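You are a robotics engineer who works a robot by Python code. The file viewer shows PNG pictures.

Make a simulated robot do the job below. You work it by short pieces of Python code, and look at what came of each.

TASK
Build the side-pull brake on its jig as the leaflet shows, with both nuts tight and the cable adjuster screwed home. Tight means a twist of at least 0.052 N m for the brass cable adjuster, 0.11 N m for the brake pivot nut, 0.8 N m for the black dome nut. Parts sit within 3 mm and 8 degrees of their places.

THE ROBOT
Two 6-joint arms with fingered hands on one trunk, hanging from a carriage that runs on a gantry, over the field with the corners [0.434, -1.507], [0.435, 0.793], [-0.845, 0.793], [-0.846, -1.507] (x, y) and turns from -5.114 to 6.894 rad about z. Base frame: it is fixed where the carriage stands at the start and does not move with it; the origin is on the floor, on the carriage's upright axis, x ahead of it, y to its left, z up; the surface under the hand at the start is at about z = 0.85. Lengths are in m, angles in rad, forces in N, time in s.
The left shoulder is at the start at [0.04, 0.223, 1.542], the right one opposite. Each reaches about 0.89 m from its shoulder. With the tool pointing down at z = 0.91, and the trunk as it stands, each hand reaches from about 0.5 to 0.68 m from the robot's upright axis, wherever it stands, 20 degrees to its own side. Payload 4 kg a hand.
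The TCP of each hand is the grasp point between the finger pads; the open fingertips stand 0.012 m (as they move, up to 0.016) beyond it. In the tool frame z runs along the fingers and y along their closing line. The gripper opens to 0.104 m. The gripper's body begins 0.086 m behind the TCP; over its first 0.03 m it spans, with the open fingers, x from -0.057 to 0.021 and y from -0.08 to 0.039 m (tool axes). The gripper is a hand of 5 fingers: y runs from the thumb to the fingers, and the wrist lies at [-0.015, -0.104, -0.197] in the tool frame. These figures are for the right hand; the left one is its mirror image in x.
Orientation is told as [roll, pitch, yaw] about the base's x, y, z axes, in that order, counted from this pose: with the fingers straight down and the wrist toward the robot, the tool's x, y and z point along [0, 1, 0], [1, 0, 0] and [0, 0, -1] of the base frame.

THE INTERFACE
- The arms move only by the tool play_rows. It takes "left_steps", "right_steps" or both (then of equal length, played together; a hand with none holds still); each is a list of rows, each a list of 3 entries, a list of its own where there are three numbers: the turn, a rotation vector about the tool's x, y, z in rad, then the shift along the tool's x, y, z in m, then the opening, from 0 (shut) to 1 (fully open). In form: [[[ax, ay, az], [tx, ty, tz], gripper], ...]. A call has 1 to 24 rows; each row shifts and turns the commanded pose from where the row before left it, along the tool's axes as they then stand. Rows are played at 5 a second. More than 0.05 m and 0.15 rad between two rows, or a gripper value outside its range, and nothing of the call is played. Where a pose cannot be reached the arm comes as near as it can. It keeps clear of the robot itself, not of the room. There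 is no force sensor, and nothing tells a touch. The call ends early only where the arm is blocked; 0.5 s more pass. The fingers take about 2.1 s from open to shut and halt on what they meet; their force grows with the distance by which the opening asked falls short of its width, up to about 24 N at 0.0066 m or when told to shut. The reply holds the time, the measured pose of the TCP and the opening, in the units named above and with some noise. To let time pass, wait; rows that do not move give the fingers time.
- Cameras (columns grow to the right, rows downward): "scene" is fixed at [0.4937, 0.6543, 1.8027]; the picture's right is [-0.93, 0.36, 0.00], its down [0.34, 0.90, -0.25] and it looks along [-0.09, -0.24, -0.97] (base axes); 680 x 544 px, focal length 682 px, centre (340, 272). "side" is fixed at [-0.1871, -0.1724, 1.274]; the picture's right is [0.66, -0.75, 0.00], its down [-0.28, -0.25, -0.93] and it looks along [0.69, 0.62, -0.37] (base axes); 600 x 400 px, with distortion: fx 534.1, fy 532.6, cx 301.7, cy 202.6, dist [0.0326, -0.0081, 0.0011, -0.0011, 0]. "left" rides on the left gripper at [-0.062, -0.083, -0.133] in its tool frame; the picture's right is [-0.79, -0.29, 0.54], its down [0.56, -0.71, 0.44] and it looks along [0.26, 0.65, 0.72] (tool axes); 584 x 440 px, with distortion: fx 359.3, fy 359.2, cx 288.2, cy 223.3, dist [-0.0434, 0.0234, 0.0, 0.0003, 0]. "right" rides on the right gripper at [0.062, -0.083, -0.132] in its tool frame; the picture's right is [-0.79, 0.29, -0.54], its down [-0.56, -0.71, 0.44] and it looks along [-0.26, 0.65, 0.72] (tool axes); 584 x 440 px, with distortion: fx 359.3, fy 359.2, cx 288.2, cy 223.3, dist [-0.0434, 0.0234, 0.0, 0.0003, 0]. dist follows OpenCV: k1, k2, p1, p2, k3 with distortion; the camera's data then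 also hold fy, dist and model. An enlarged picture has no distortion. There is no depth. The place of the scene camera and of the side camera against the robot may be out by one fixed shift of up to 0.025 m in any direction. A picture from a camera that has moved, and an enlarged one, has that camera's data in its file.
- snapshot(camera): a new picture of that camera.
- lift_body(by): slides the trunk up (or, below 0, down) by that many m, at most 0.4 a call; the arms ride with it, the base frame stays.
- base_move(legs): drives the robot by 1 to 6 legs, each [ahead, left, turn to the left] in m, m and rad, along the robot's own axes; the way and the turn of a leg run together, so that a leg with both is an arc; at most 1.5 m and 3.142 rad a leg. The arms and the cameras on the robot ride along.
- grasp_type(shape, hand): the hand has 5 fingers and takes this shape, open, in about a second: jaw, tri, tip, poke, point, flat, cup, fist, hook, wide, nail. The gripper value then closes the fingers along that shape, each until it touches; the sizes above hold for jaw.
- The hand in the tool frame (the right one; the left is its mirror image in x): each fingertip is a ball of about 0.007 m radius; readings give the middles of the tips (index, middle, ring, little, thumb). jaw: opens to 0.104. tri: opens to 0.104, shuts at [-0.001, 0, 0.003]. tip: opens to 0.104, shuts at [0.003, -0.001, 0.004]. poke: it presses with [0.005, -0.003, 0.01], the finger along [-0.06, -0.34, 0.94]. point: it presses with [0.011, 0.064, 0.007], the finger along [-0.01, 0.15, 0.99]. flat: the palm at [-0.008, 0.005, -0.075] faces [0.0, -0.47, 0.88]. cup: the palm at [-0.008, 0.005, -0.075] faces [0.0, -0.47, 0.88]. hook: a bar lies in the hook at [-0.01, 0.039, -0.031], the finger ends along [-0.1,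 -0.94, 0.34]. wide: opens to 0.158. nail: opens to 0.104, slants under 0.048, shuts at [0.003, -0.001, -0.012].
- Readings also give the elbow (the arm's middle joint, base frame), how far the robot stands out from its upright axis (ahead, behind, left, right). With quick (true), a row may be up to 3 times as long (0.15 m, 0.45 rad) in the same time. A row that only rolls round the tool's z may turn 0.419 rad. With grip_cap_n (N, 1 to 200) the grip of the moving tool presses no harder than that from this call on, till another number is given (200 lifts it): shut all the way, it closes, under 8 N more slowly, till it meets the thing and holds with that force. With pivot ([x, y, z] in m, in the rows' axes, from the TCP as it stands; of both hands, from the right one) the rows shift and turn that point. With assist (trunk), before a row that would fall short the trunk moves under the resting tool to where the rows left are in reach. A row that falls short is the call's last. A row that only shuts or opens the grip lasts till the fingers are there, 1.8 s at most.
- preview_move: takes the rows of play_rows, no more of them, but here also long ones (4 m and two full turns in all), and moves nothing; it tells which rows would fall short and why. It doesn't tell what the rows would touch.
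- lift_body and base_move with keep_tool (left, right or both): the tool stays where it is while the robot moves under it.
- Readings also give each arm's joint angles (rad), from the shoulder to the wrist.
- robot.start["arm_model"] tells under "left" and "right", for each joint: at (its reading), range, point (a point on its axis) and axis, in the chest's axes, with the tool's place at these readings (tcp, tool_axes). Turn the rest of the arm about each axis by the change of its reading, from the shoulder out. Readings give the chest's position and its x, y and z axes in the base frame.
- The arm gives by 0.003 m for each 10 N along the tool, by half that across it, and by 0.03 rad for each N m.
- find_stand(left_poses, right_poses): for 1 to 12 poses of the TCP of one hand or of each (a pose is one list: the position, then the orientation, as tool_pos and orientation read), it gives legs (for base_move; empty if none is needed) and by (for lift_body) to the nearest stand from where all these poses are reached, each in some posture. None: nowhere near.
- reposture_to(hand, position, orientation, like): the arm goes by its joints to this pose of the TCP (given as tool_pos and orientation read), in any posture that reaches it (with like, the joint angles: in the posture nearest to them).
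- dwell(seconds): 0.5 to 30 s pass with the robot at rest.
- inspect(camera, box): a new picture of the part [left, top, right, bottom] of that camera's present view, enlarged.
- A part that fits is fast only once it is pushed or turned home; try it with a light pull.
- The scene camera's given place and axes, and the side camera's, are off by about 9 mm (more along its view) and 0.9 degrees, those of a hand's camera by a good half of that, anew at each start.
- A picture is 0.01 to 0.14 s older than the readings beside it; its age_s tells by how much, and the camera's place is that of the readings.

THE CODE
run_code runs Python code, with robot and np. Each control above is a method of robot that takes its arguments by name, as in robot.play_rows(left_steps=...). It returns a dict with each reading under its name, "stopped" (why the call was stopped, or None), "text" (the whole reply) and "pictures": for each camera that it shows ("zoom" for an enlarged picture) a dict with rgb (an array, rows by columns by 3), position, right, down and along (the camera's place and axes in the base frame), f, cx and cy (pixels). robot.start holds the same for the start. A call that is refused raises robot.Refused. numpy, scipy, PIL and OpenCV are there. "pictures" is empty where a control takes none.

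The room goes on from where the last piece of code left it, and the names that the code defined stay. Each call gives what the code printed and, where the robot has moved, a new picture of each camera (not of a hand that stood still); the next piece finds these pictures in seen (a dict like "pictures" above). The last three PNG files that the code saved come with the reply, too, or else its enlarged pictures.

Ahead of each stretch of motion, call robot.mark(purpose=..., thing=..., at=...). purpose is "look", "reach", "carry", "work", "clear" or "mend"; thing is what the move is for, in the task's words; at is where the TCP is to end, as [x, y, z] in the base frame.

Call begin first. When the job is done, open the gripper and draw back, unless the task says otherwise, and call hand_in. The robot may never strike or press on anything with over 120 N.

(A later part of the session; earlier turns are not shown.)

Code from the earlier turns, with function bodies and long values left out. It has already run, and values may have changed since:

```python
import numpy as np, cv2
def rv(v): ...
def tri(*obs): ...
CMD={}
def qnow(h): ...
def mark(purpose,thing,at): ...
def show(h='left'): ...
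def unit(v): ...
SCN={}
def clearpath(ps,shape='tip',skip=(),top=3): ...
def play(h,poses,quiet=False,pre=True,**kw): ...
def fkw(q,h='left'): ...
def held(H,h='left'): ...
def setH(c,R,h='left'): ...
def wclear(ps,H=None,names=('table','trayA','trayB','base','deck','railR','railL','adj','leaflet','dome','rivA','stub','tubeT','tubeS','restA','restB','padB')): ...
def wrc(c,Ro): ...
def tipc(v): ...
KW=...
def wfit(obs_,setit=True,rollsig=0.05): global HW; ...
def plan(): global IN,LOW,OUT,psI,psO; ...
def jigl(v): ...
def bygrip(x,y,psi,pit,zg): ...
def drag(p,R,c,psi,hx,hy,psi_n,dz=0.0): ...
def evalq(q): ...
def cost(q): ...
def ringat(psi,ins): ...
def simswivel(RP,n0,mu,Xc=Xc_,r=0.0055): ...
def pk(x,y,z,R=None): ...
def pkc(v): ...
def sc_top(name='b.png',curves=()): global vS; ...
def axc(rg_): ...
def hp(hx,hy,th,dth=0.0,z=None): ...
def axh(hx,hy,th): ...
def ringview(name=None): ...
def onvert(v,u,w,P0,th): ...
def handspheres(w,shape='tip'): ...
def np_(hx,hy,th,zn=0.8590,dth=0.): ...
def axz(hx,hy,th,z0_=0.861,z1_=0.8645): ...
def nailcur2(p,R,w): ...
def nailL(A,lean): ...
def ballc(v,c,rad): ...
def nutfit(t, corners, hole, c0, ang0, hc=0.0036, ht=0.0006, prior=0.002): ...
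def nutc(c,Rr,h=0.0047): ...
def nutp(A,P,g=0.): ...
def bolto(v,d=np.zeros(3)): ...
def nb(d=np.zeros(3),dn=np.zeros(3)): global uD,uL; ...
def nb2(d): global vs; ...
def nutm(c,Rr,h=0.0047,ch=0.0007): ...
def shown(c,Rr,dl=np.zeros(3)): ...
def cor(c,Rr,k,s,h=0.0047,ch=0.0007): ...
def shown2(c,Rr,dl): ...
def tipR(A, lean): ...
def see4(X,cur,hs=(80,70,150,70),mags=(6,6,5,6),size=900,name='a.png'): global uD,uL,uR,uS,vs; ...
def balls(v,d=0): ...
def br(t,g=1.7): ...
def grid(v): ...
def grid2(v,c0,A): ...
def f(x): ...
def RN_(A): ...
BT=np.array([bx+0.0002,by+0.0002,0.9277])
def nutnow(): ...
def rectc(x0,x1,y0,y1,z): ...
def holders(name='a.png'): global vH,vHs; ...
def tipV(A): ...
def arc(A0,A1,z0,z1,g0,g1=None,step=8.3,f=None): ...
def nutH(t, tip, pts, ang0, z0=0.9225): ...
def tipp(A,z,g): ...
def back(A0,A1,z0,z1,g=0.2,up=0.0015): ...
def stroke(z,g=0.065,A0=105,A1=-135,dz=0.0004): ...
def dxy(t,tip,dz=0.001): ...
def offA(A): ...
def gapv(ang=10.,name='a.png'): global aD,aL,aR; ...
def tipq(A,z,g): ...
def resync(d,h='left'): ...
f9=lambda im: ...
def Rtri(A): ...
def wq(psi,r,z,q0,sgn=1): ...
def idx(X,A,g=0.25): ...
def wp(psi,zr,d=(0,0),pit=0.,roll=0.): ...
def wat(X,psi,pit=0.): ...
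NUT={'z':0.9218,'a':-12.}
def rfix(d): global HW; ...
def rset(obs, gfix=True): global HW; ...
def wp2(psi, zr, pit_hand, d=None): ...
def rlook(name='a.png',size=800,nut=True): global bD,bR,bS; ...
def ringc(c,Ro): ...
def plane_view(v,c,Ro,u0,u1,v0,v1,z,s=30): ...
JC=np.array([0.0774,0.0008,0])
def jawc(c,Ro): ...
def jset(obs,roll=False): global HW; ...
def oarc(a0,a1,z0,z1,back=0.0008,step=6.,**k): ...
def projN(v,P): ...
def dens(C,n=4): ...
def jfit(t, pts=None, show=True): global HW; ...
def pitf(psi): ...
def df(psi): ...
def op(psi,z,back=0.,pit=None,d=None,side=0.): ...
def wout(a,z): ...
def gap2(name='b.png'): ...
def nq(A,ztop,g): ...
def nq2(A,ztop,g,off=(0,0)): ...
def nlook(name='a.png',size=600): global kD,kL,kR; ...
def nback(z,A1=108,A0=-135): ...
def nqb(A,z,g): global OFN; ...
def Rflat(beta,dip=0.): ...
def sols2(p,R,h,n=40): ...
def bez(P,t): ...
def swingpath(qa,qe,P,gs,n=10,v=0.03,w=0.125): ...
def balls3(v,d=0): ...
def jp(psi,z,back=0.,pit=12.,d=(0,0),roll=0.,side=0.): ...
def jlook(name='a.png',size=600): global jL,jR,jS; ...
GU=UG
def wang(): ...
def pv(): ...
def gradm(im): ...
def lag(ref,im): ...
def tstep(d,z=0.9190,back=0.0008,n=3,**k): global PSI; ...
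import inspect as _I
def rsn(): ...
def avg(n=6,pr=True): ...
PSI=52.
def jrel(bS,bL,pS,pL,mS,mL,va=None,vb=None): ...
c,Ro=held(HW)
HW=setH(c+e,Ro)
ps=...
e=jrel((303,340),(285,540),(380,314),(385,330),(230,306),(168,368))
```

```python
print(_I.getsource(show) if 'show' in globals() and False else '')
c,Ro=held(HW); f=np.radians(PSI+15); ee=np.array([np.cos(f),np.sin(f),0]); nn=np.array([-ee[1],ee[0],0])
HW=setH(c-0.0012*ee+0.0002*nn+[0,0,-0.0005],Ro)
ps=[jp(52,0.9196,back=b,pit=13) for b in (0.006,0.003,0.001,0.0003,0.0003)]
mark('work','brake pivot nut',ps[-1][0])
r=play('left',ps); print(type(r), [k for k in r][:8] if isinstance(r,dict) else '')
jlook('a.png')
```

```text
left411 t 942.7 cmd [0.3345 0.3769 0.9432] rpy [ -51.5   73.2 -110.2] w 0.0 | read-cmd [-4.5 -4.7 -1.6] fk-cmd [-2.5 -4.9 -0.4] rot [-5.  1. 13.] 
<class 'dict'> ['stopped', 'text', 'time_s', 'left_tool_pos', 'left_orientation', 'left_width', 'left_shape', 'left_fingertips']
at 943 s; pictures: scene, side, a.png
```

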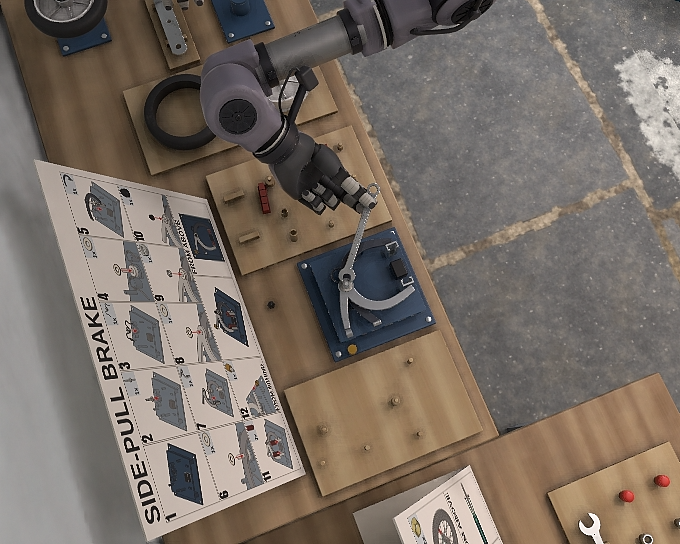

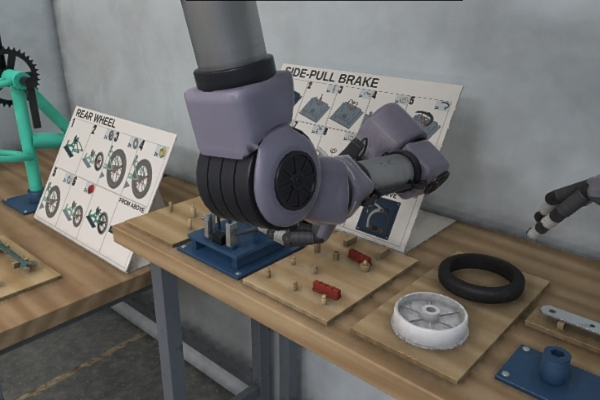

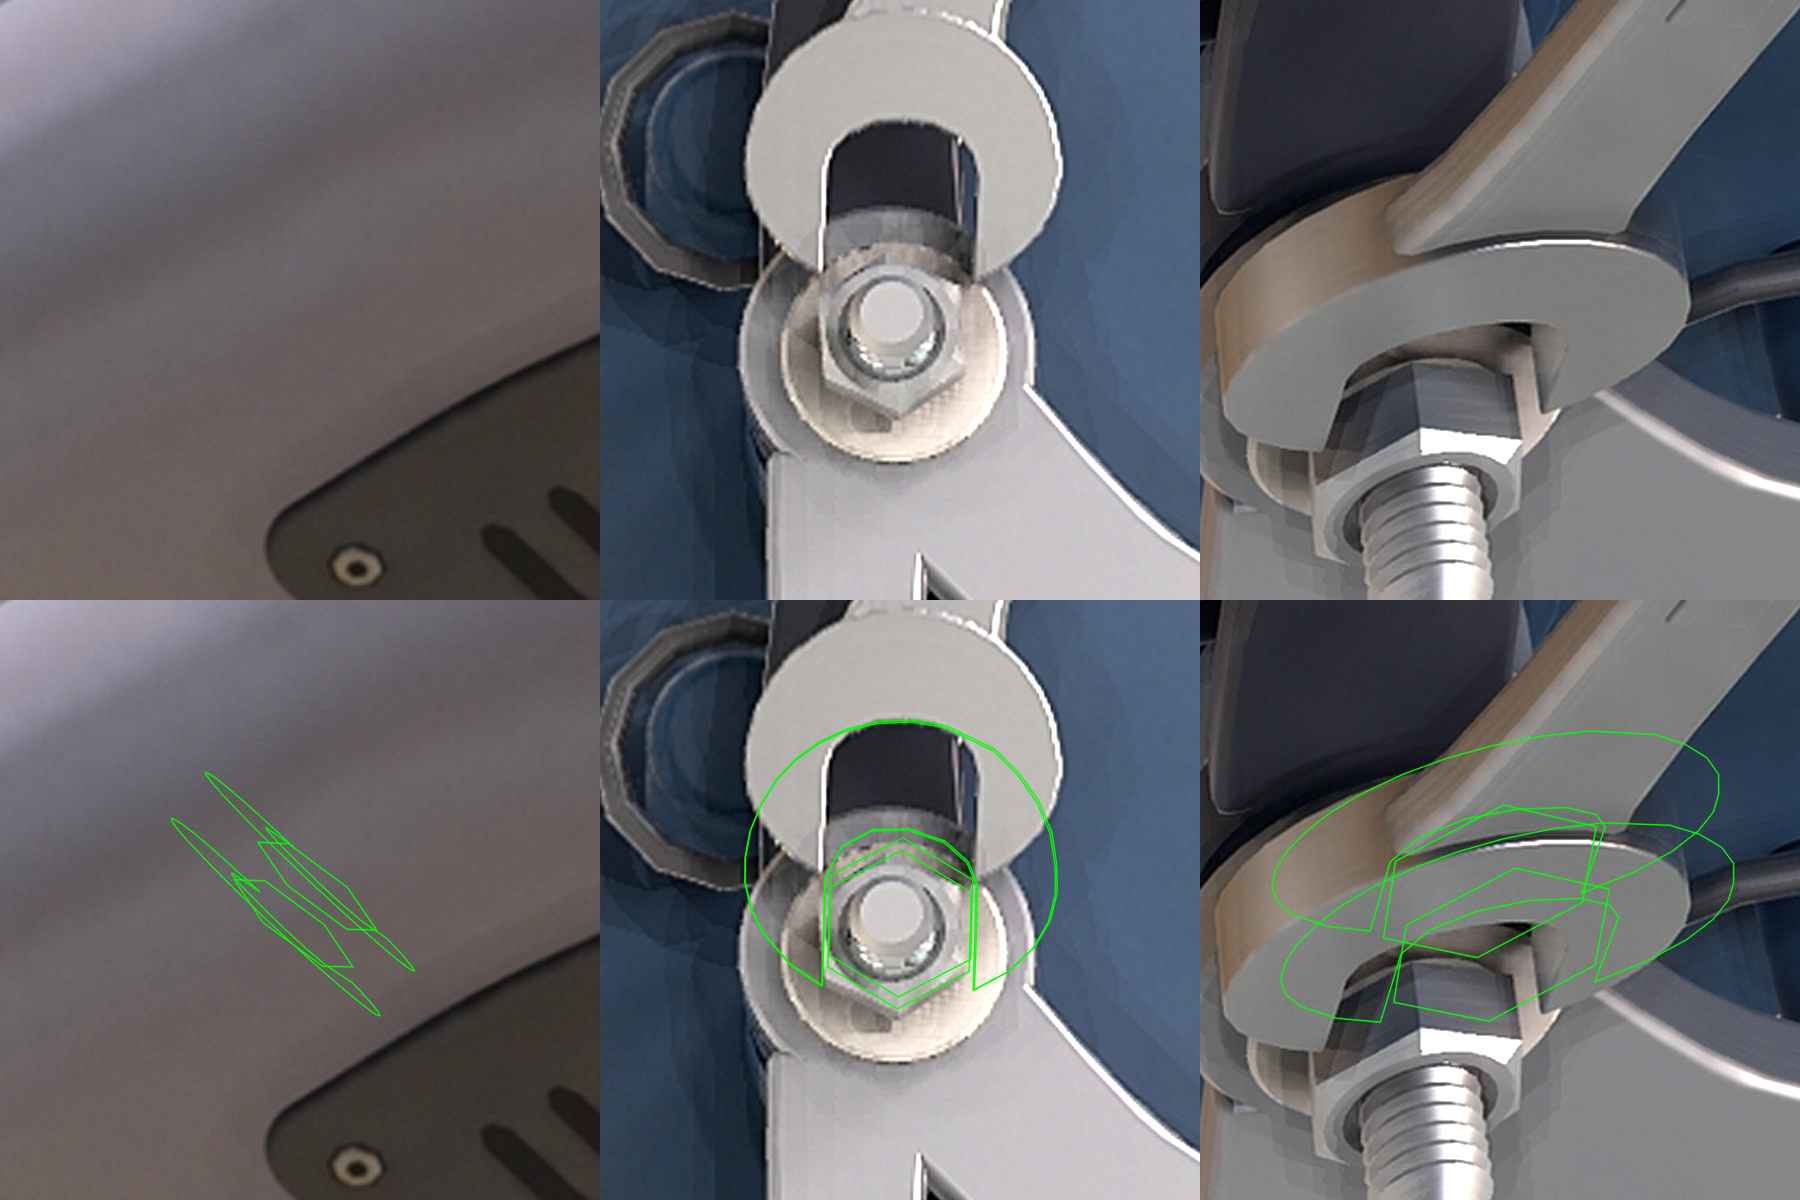

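```python
ps=[jp(52,z,back=b,pit=13) for b,z in ((0.004,0.9196),(0.008,0.9198),(0.009,0.921),(0.0085,0.9216),(0.0085,0.9216))]
mark('mend','brake pivot nut',ps[-1][0])
r=play('left',ps); jlook('a.png')
```

```text
left412 t 944.0 cmd [0.3313 0.3693 0.9452] rpy [ -50.6   73.5 -109.7] w 0.0 | read-cmd [-0.9  0.7 -1.6] fk-cmd [-0.3 -1.1  0.3] rot [-2. -5.  8.]
at 944 s; pictures: scene, left, side, a.png
```

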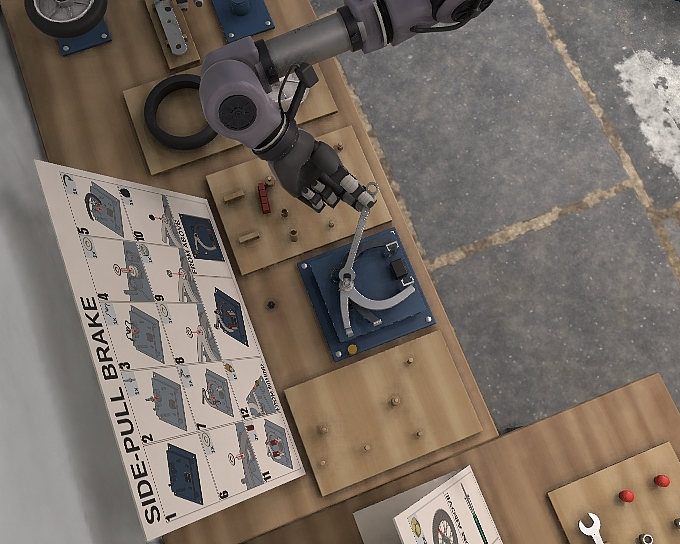

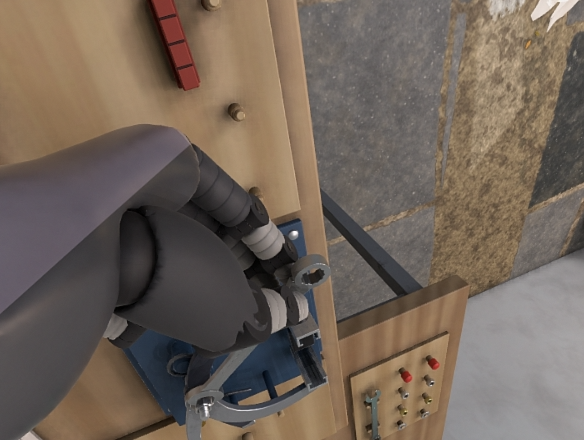

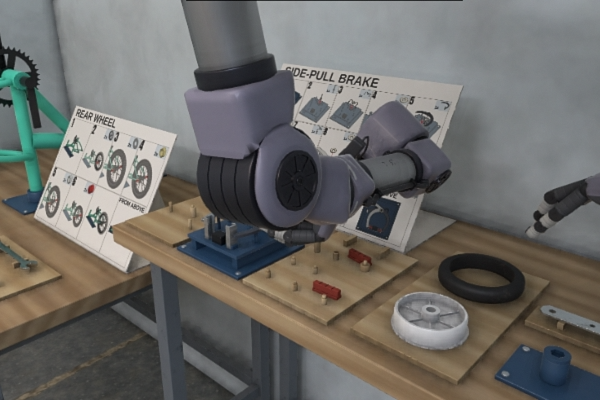

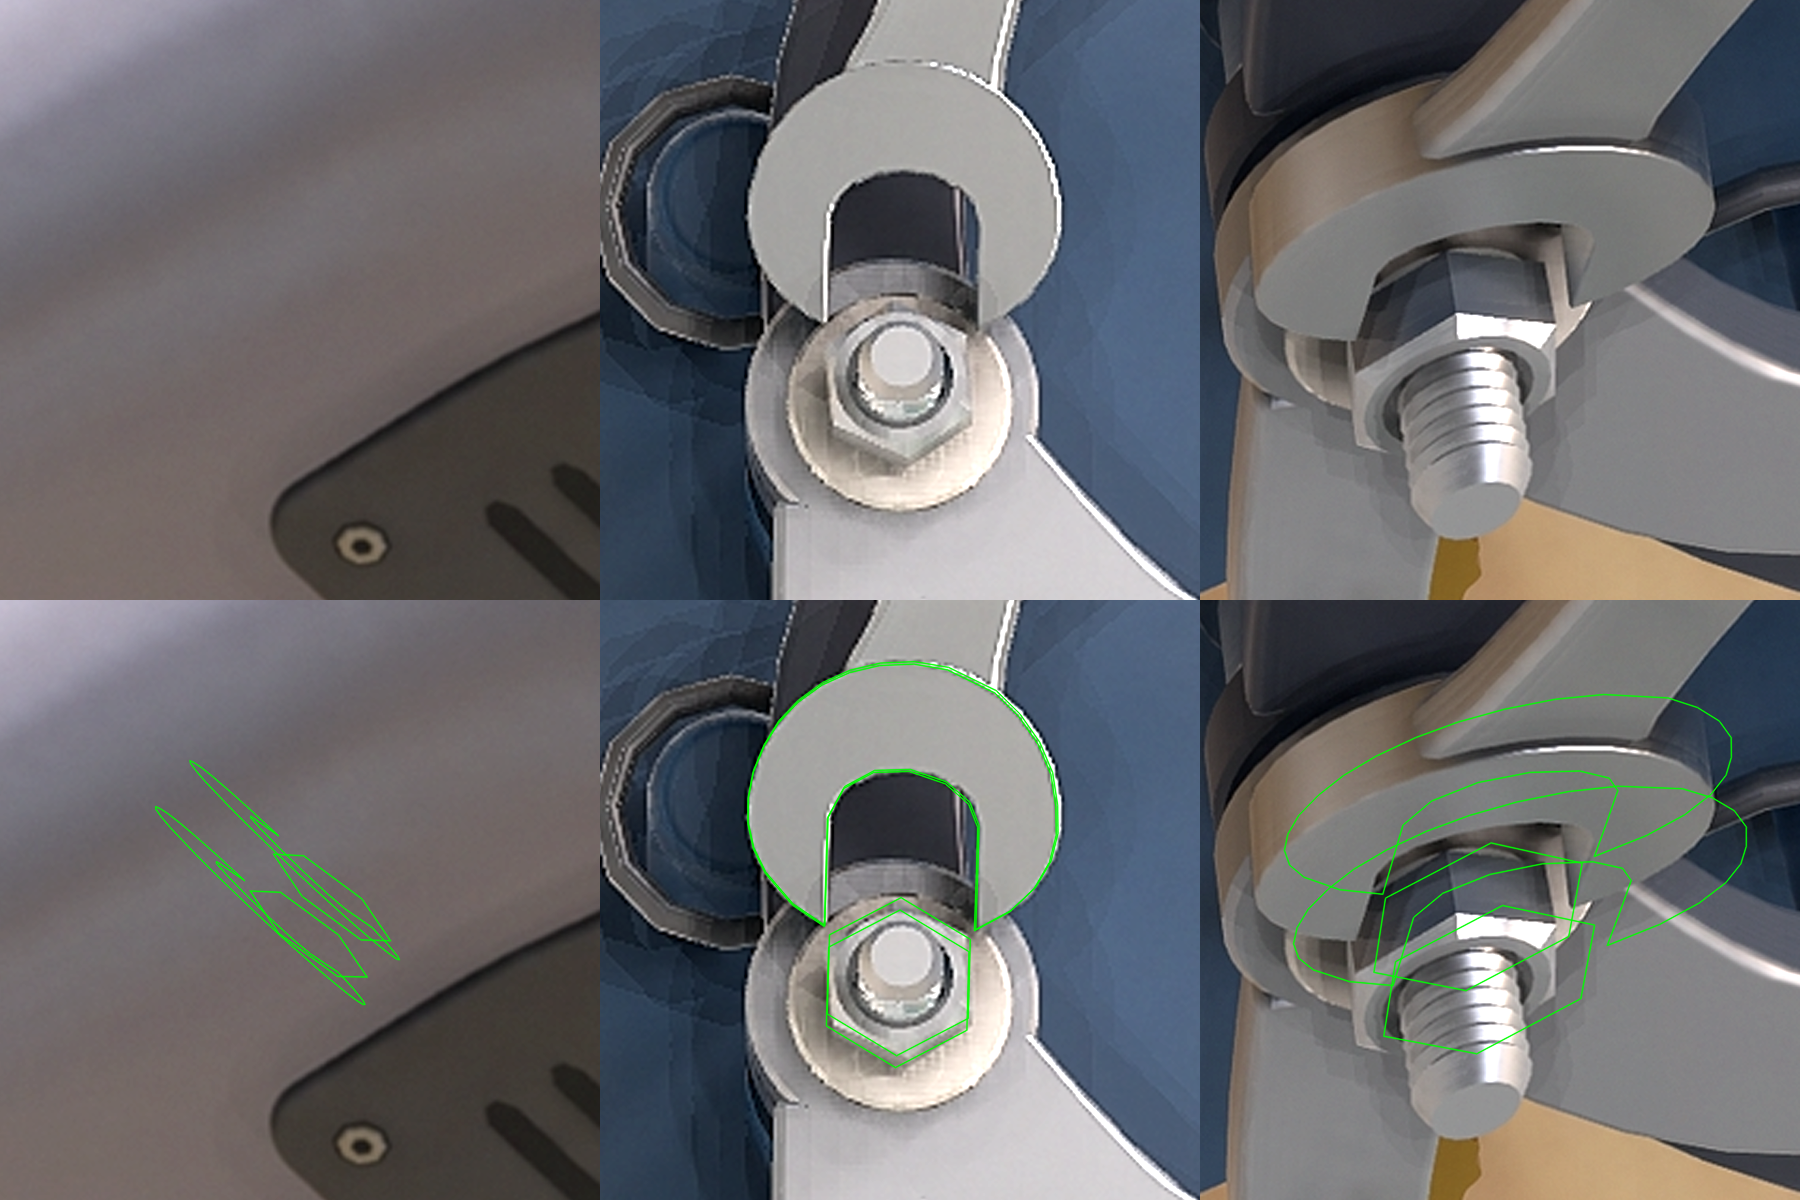

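```python
e=jrel((301,355),(283,510),(380,331),(372,306),(227,322),(155,342))
holders('b.png')
```

```text
B-BT [ 0.9 -0.1  0.3] ep [-0.5 -0.3 -2.5] em [-0.5 -0.7 -2.5] in,side,z [-0.7  0.3 -2.5]
at 944 s; pictures: b.png
```

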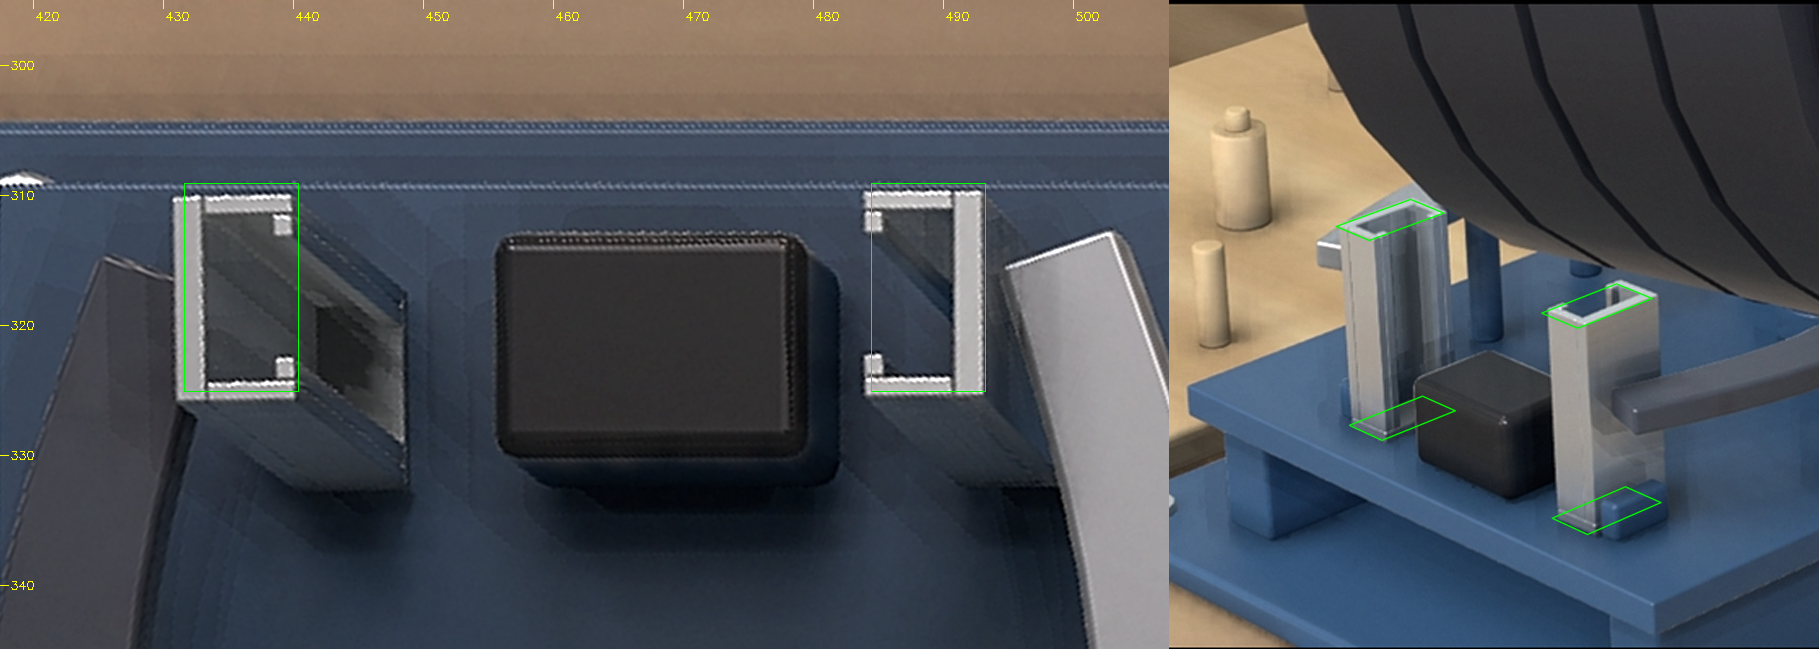

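```python
def hwfix(e):
    # turn the wrench about the pinch so that its jaw moves by e (and slide for the part along it)
    global HW
    c,Ro=held(HW); G=c+Ro@[GU,0,0]; J=c+Ro@JC; a=J-G; b=a+e
    w=np.cross(unit(a),unit(b)); Rn=rv(w)@Ro; HW=setH(J+e-Rn@JC,Rn)
hwfix(e*np.array([0.7,0.7,1]))
ps=[jp(52,z,back=b,pit=13) for b,z in ((0.0092,0.9205),(0.0085,0.9213),(0.007,0.9213),(0.0055,0.9213),(0.0055,0.9213))]
mark('work','brake pivot nut',ps[-1][0])
r=play('left',ps); jlook('a.png')
```

```text
left413 t 945.2 cmd [0.3324 0.3719 0.9448] rpy [ -49.1   74.5 -108.2] w 0.0 | read-cmd [-2.8 -2.5 -1.1] fk-cmd [-1.7 -2.4 -0.8] rot [-7. -3.  8.]
at 945 s; pictures: scene, side, a.png
```

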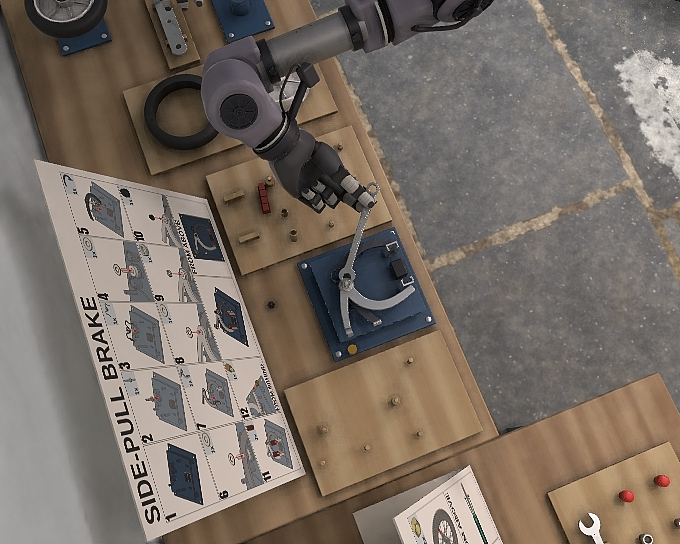

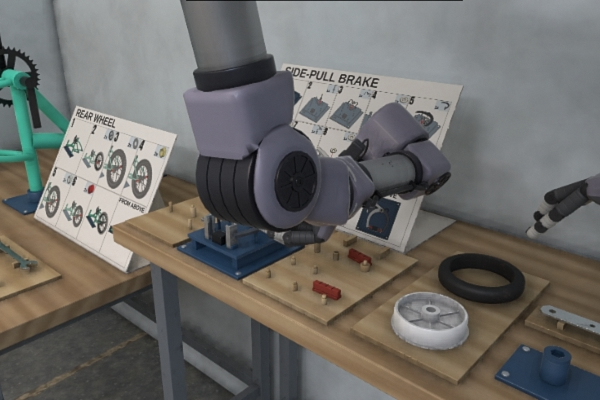

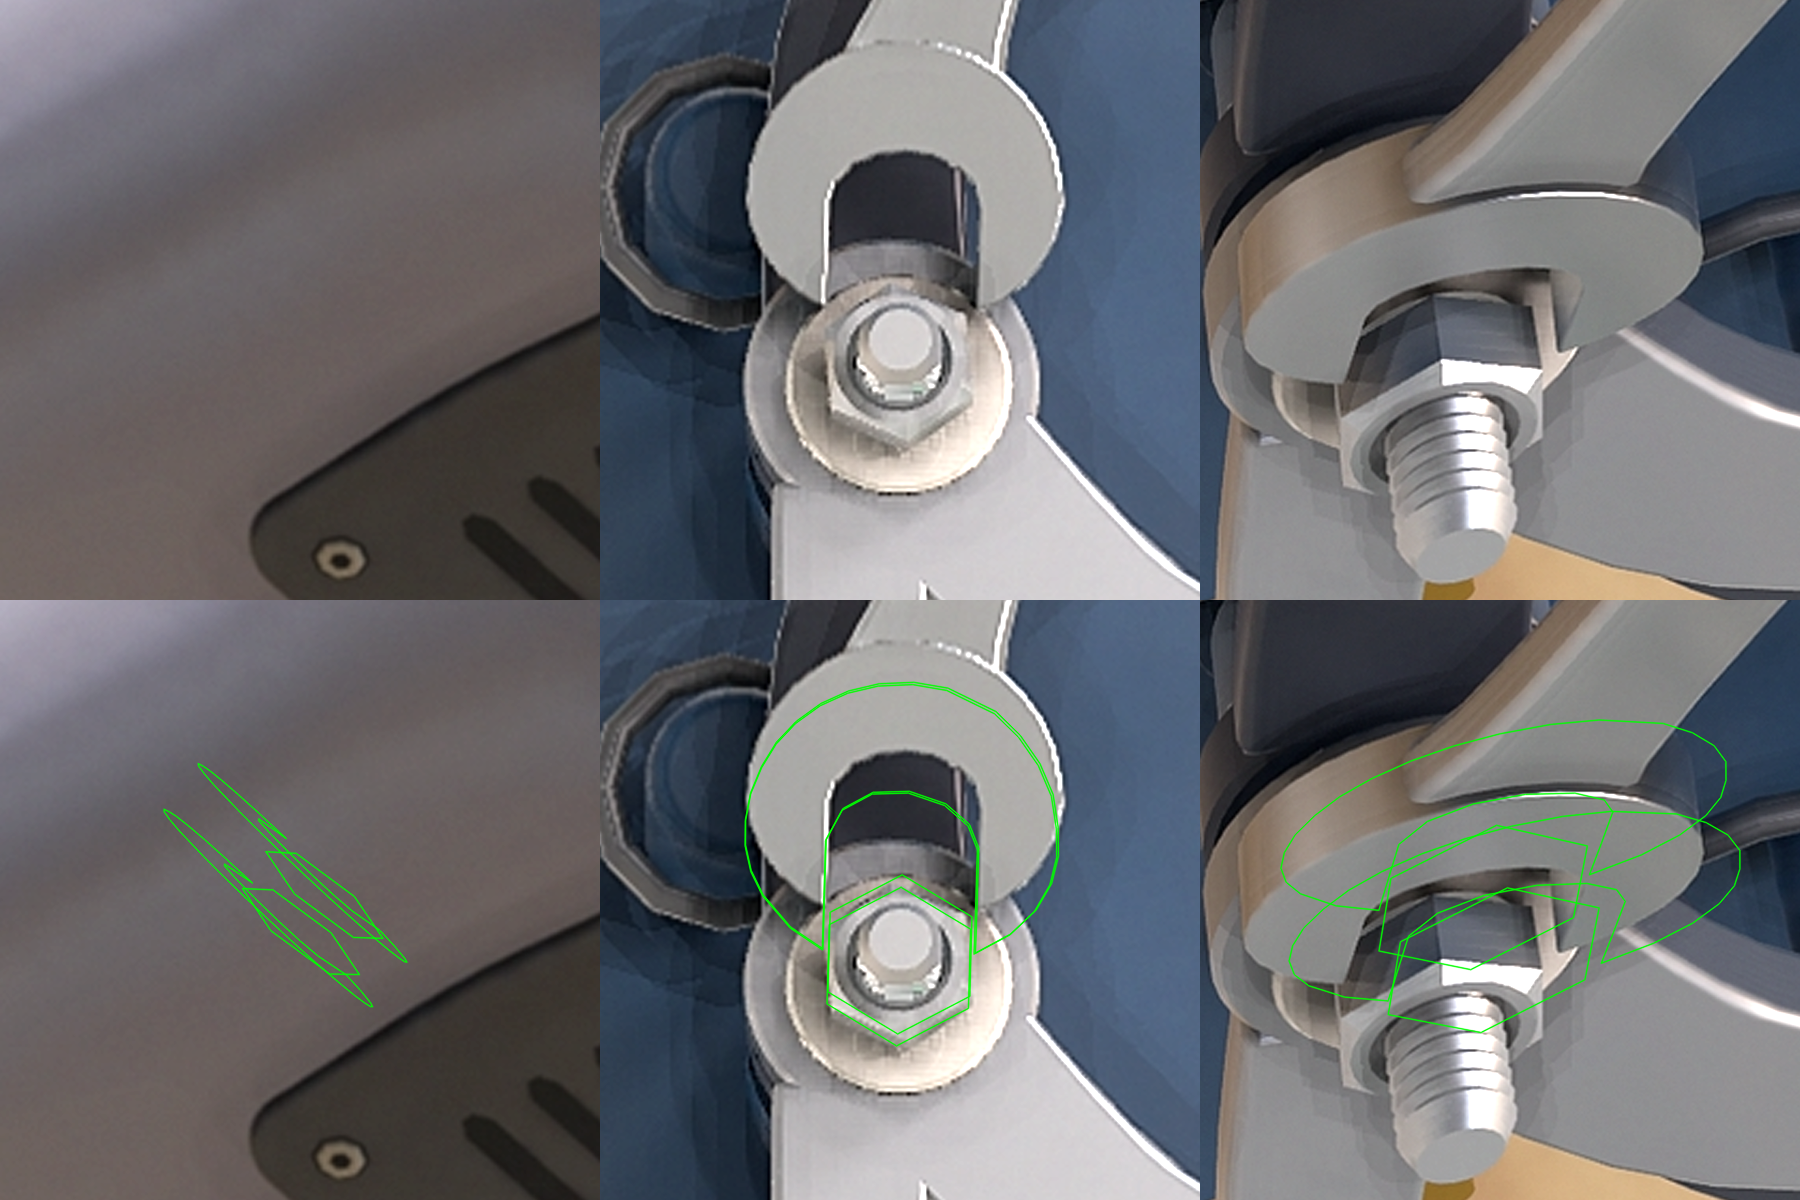

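```python
ps=[jp(52,z,back=b,pit=13) for b,z in ((0.009,0.9213),(0.012,0.9215),(0.013,0.9218),(0.013,0.9218))]
mark('mend','brake pivot nut',ps[-1][0])
r=play('left',ps); jlook('a.png')
```

```text
left414 t 946.1 cmd [0.3294 0.365  0.9453] rpy [ -48.8   74.8 -107.9] w 0.0 | read-cmd [-0.3  0.5 -1.4] fk-cmd [-0.4 -0.5 -0.5] rot [-3. -6.  8.]
at 946 s; pictures: scene, left, side, a.png
```

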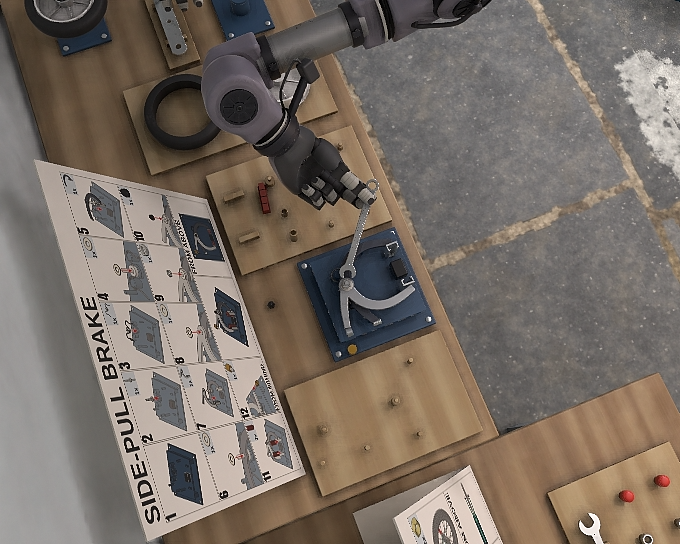

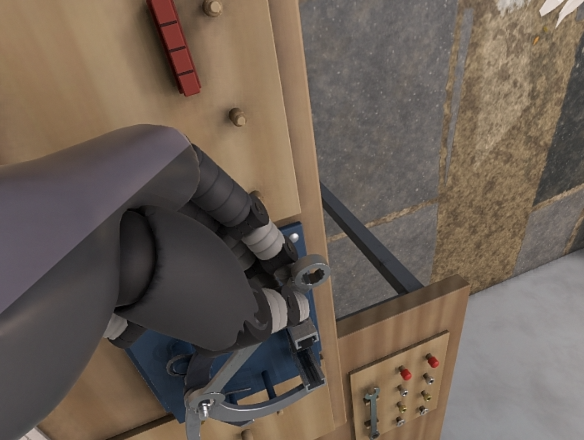

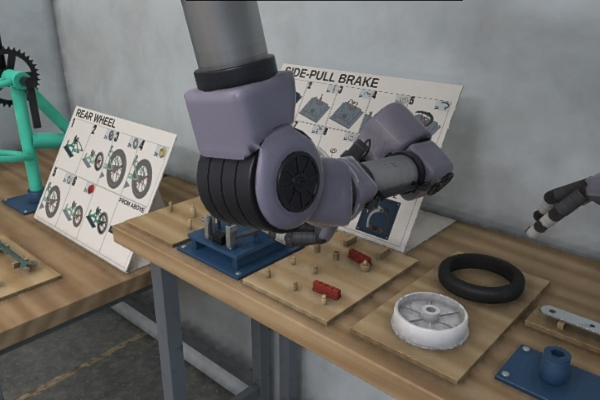

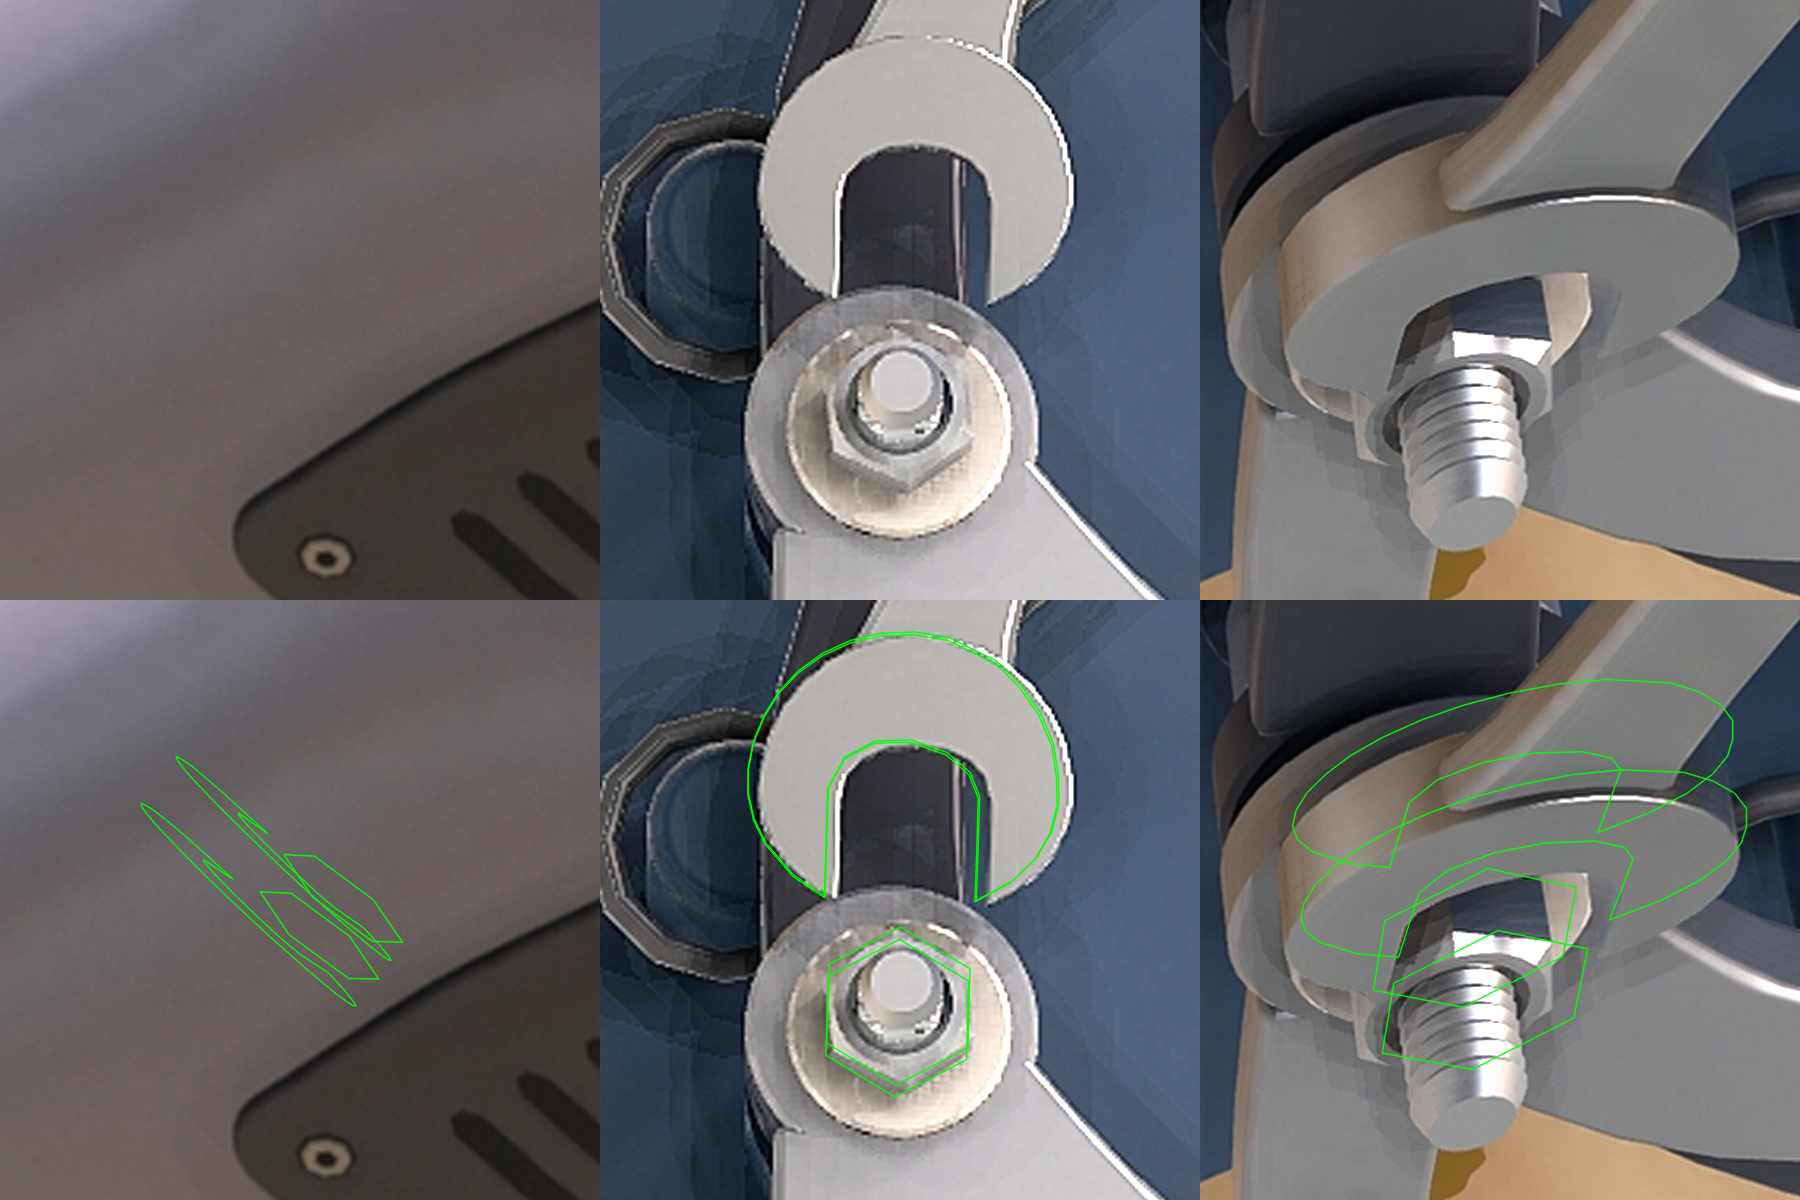

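```python
e=jrel((300,379),(283,521),(388,305),(398,358),(236,298),(187,395))
```

```text
B-BT [ 0.7 -0.4  0.6] ep [-0.4  1.3  1.3] em [-0.4  1.1  1.4] in,side,z [1.  0.8 1.3]
at 946 s; pictures: none, as the robot has not moved
```

```python
hwfix(e*0.9)
ps=[jp(52,z,back=b,pit=13) for b,z in ((0.0105,0.9223),(0.0085,0.9218),(0.0065,0.9216),(0.005,0.9214),(0.005,0.9214))]
mark('work','brake pivot nut',ps[-1][0])
r=play('left',ps); jlook('a.png')
```

```text
left415 t 947.4 cmd [0.3321 0.3718 0.9451] rpy [ -50.8   74.1 -110.4] w 0.0 | read-cmd [-0.6 -0.  -1.2] fk-cmd [-0.1 -0.6 -0.7] rot [1. 1. 8.]
at 948 s; pictures: scene, left, side, a.png
```

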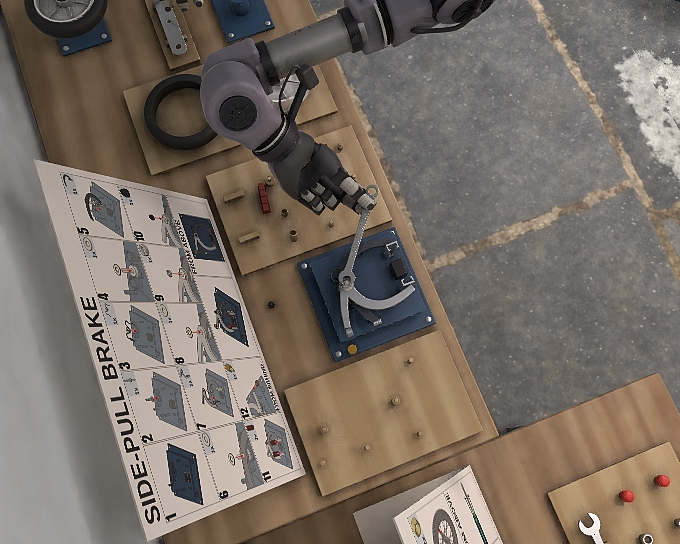

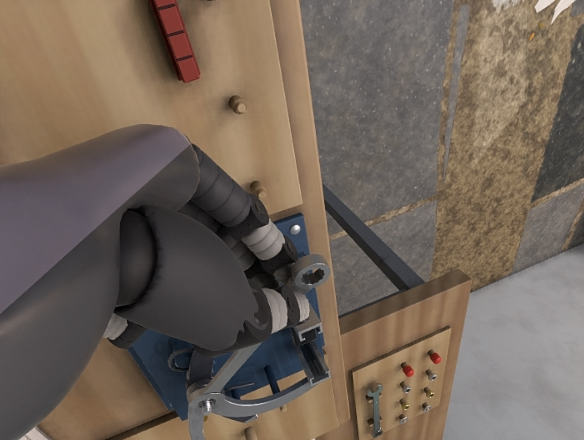

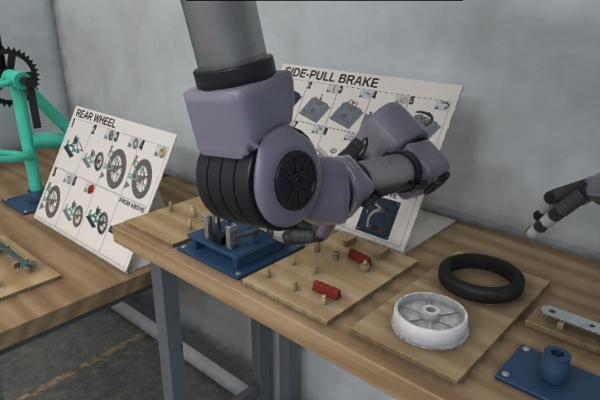

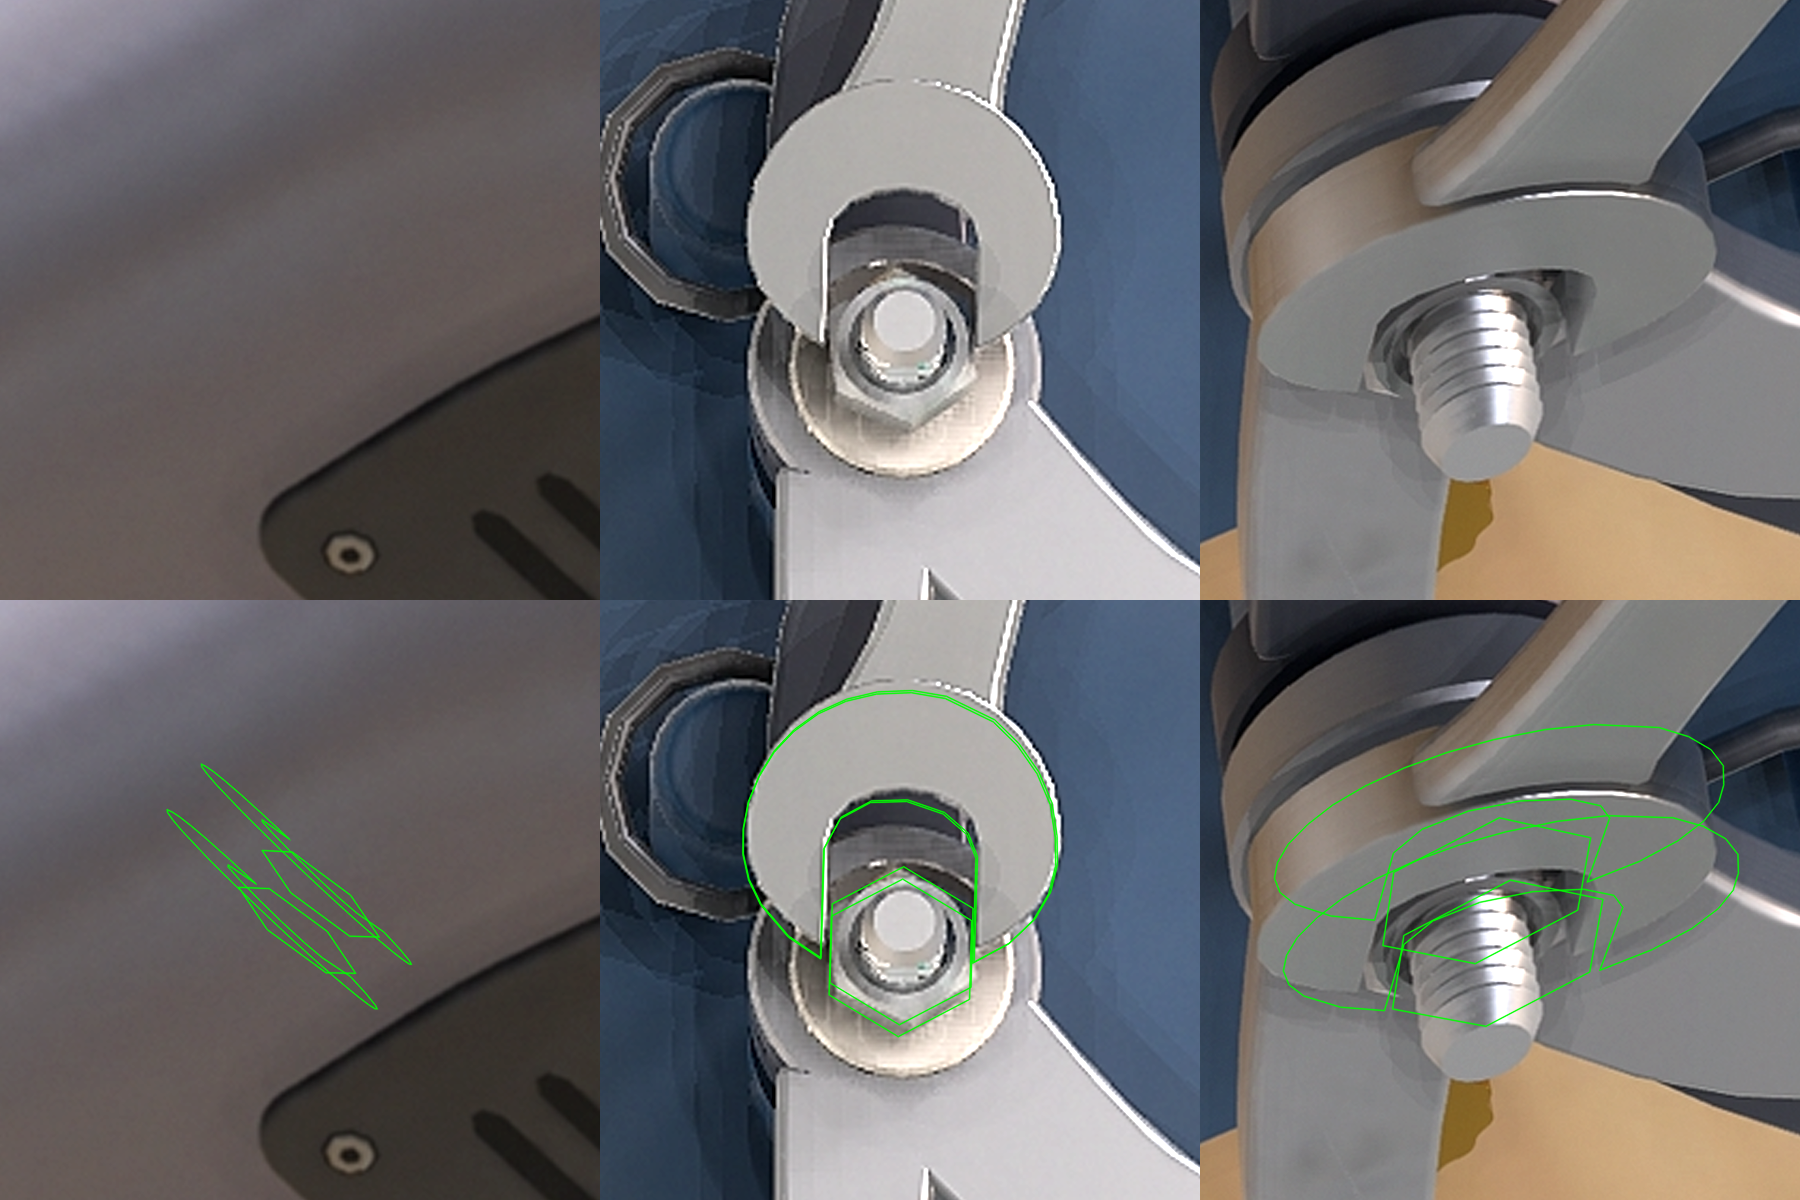

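```python
LAGS=[]
def tlag(r):
    p,R=CMD['left']; q=np.array(r['left_joint angles']); 
    f=np.radians(PSI); t=np.array([np.sin(f),-np.cos(f),0])*-1   # direction of the hand's travel when tightening
    pf=np.array(fkw(qnow('left'),'left')[0]); pr=np.array(r['left_tool_pos'])
    rad=np.array([np.cos(f),np.sin(f),0])
    return np.round([-(pf-p-[0,-0.0012,0])@t*1e3,-(pr-p)@t*1e3,(pf-p-[0,-0.0012,0])@rad*1e3,(pf-p)[2]*1e3],1)
def turn(d,z,back,pit=13,n=2,**k):
    global PSI
    r=play('left',[jp(PSI-d*t,z,back=back,pit=pit,**k) for t in np.linspace(0,1,n+1)[1:]]+[jp(PSI-d,z,back=back,pit=pit,**k)],True); PSI-=d
    L=tlag(r); LAGS.append((PSI,L)); print('psi',PSI,'lag fk,read | in, z',L,flush=True); return L
print(np.array(fkw(qnow('left'),'left')[0])-CMD['left'][0], jp(46,0.92)[0]-jp(52,0.92)[0])
ps=[jp(52,z,back=b,pit=13) for b,z in ((0.003,0.9212),(0.001,0.9209),(0.0003,0.9208),(0.0003,0.9208))]
mark('work','brake pivot nut',jp(28,0.9208,pit=13)[0])
r=play('left',ps); L0=tlag(r); print(L0)
if L0[2]>-2:
  for i in range(4):
    L=turn(6,0.9208,0.0003)
    if L[0]>2.2: break
NUT['a']=PSI+15; jlook('a.png')
```

```text
[-0.0003  0.0006 -0.0015] [-0.0087  0.0069  0.    ]
left416 t 948.4 cmd [0.334  0.3762 0.9445] rpy [ -50.7   74.1 -110.3] w 0.0 | read-cmd [-1.2  0.   0.1] fk-cmd [-0.2 -1.4 -0.2] rot [-0.  1.  8.] 
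[-0.9 -1.   0.5 -0.9]
psi 46.0 lag fk,read | in, z [-1.5 -0.8  0.3 -0.5]
psi 40.0 lag fk,read | in, z [-1.6 -1.8  0.6 -0.4]
psi 34.0 lag fk,read | in, z [-1.6 -2.9  1.  -1.1]
psi 28.0 lag fk,read | in, z [-1.6 -0.3  0.6 -1. ]
at 952 s; pictures: scene, left, side, a.png
```

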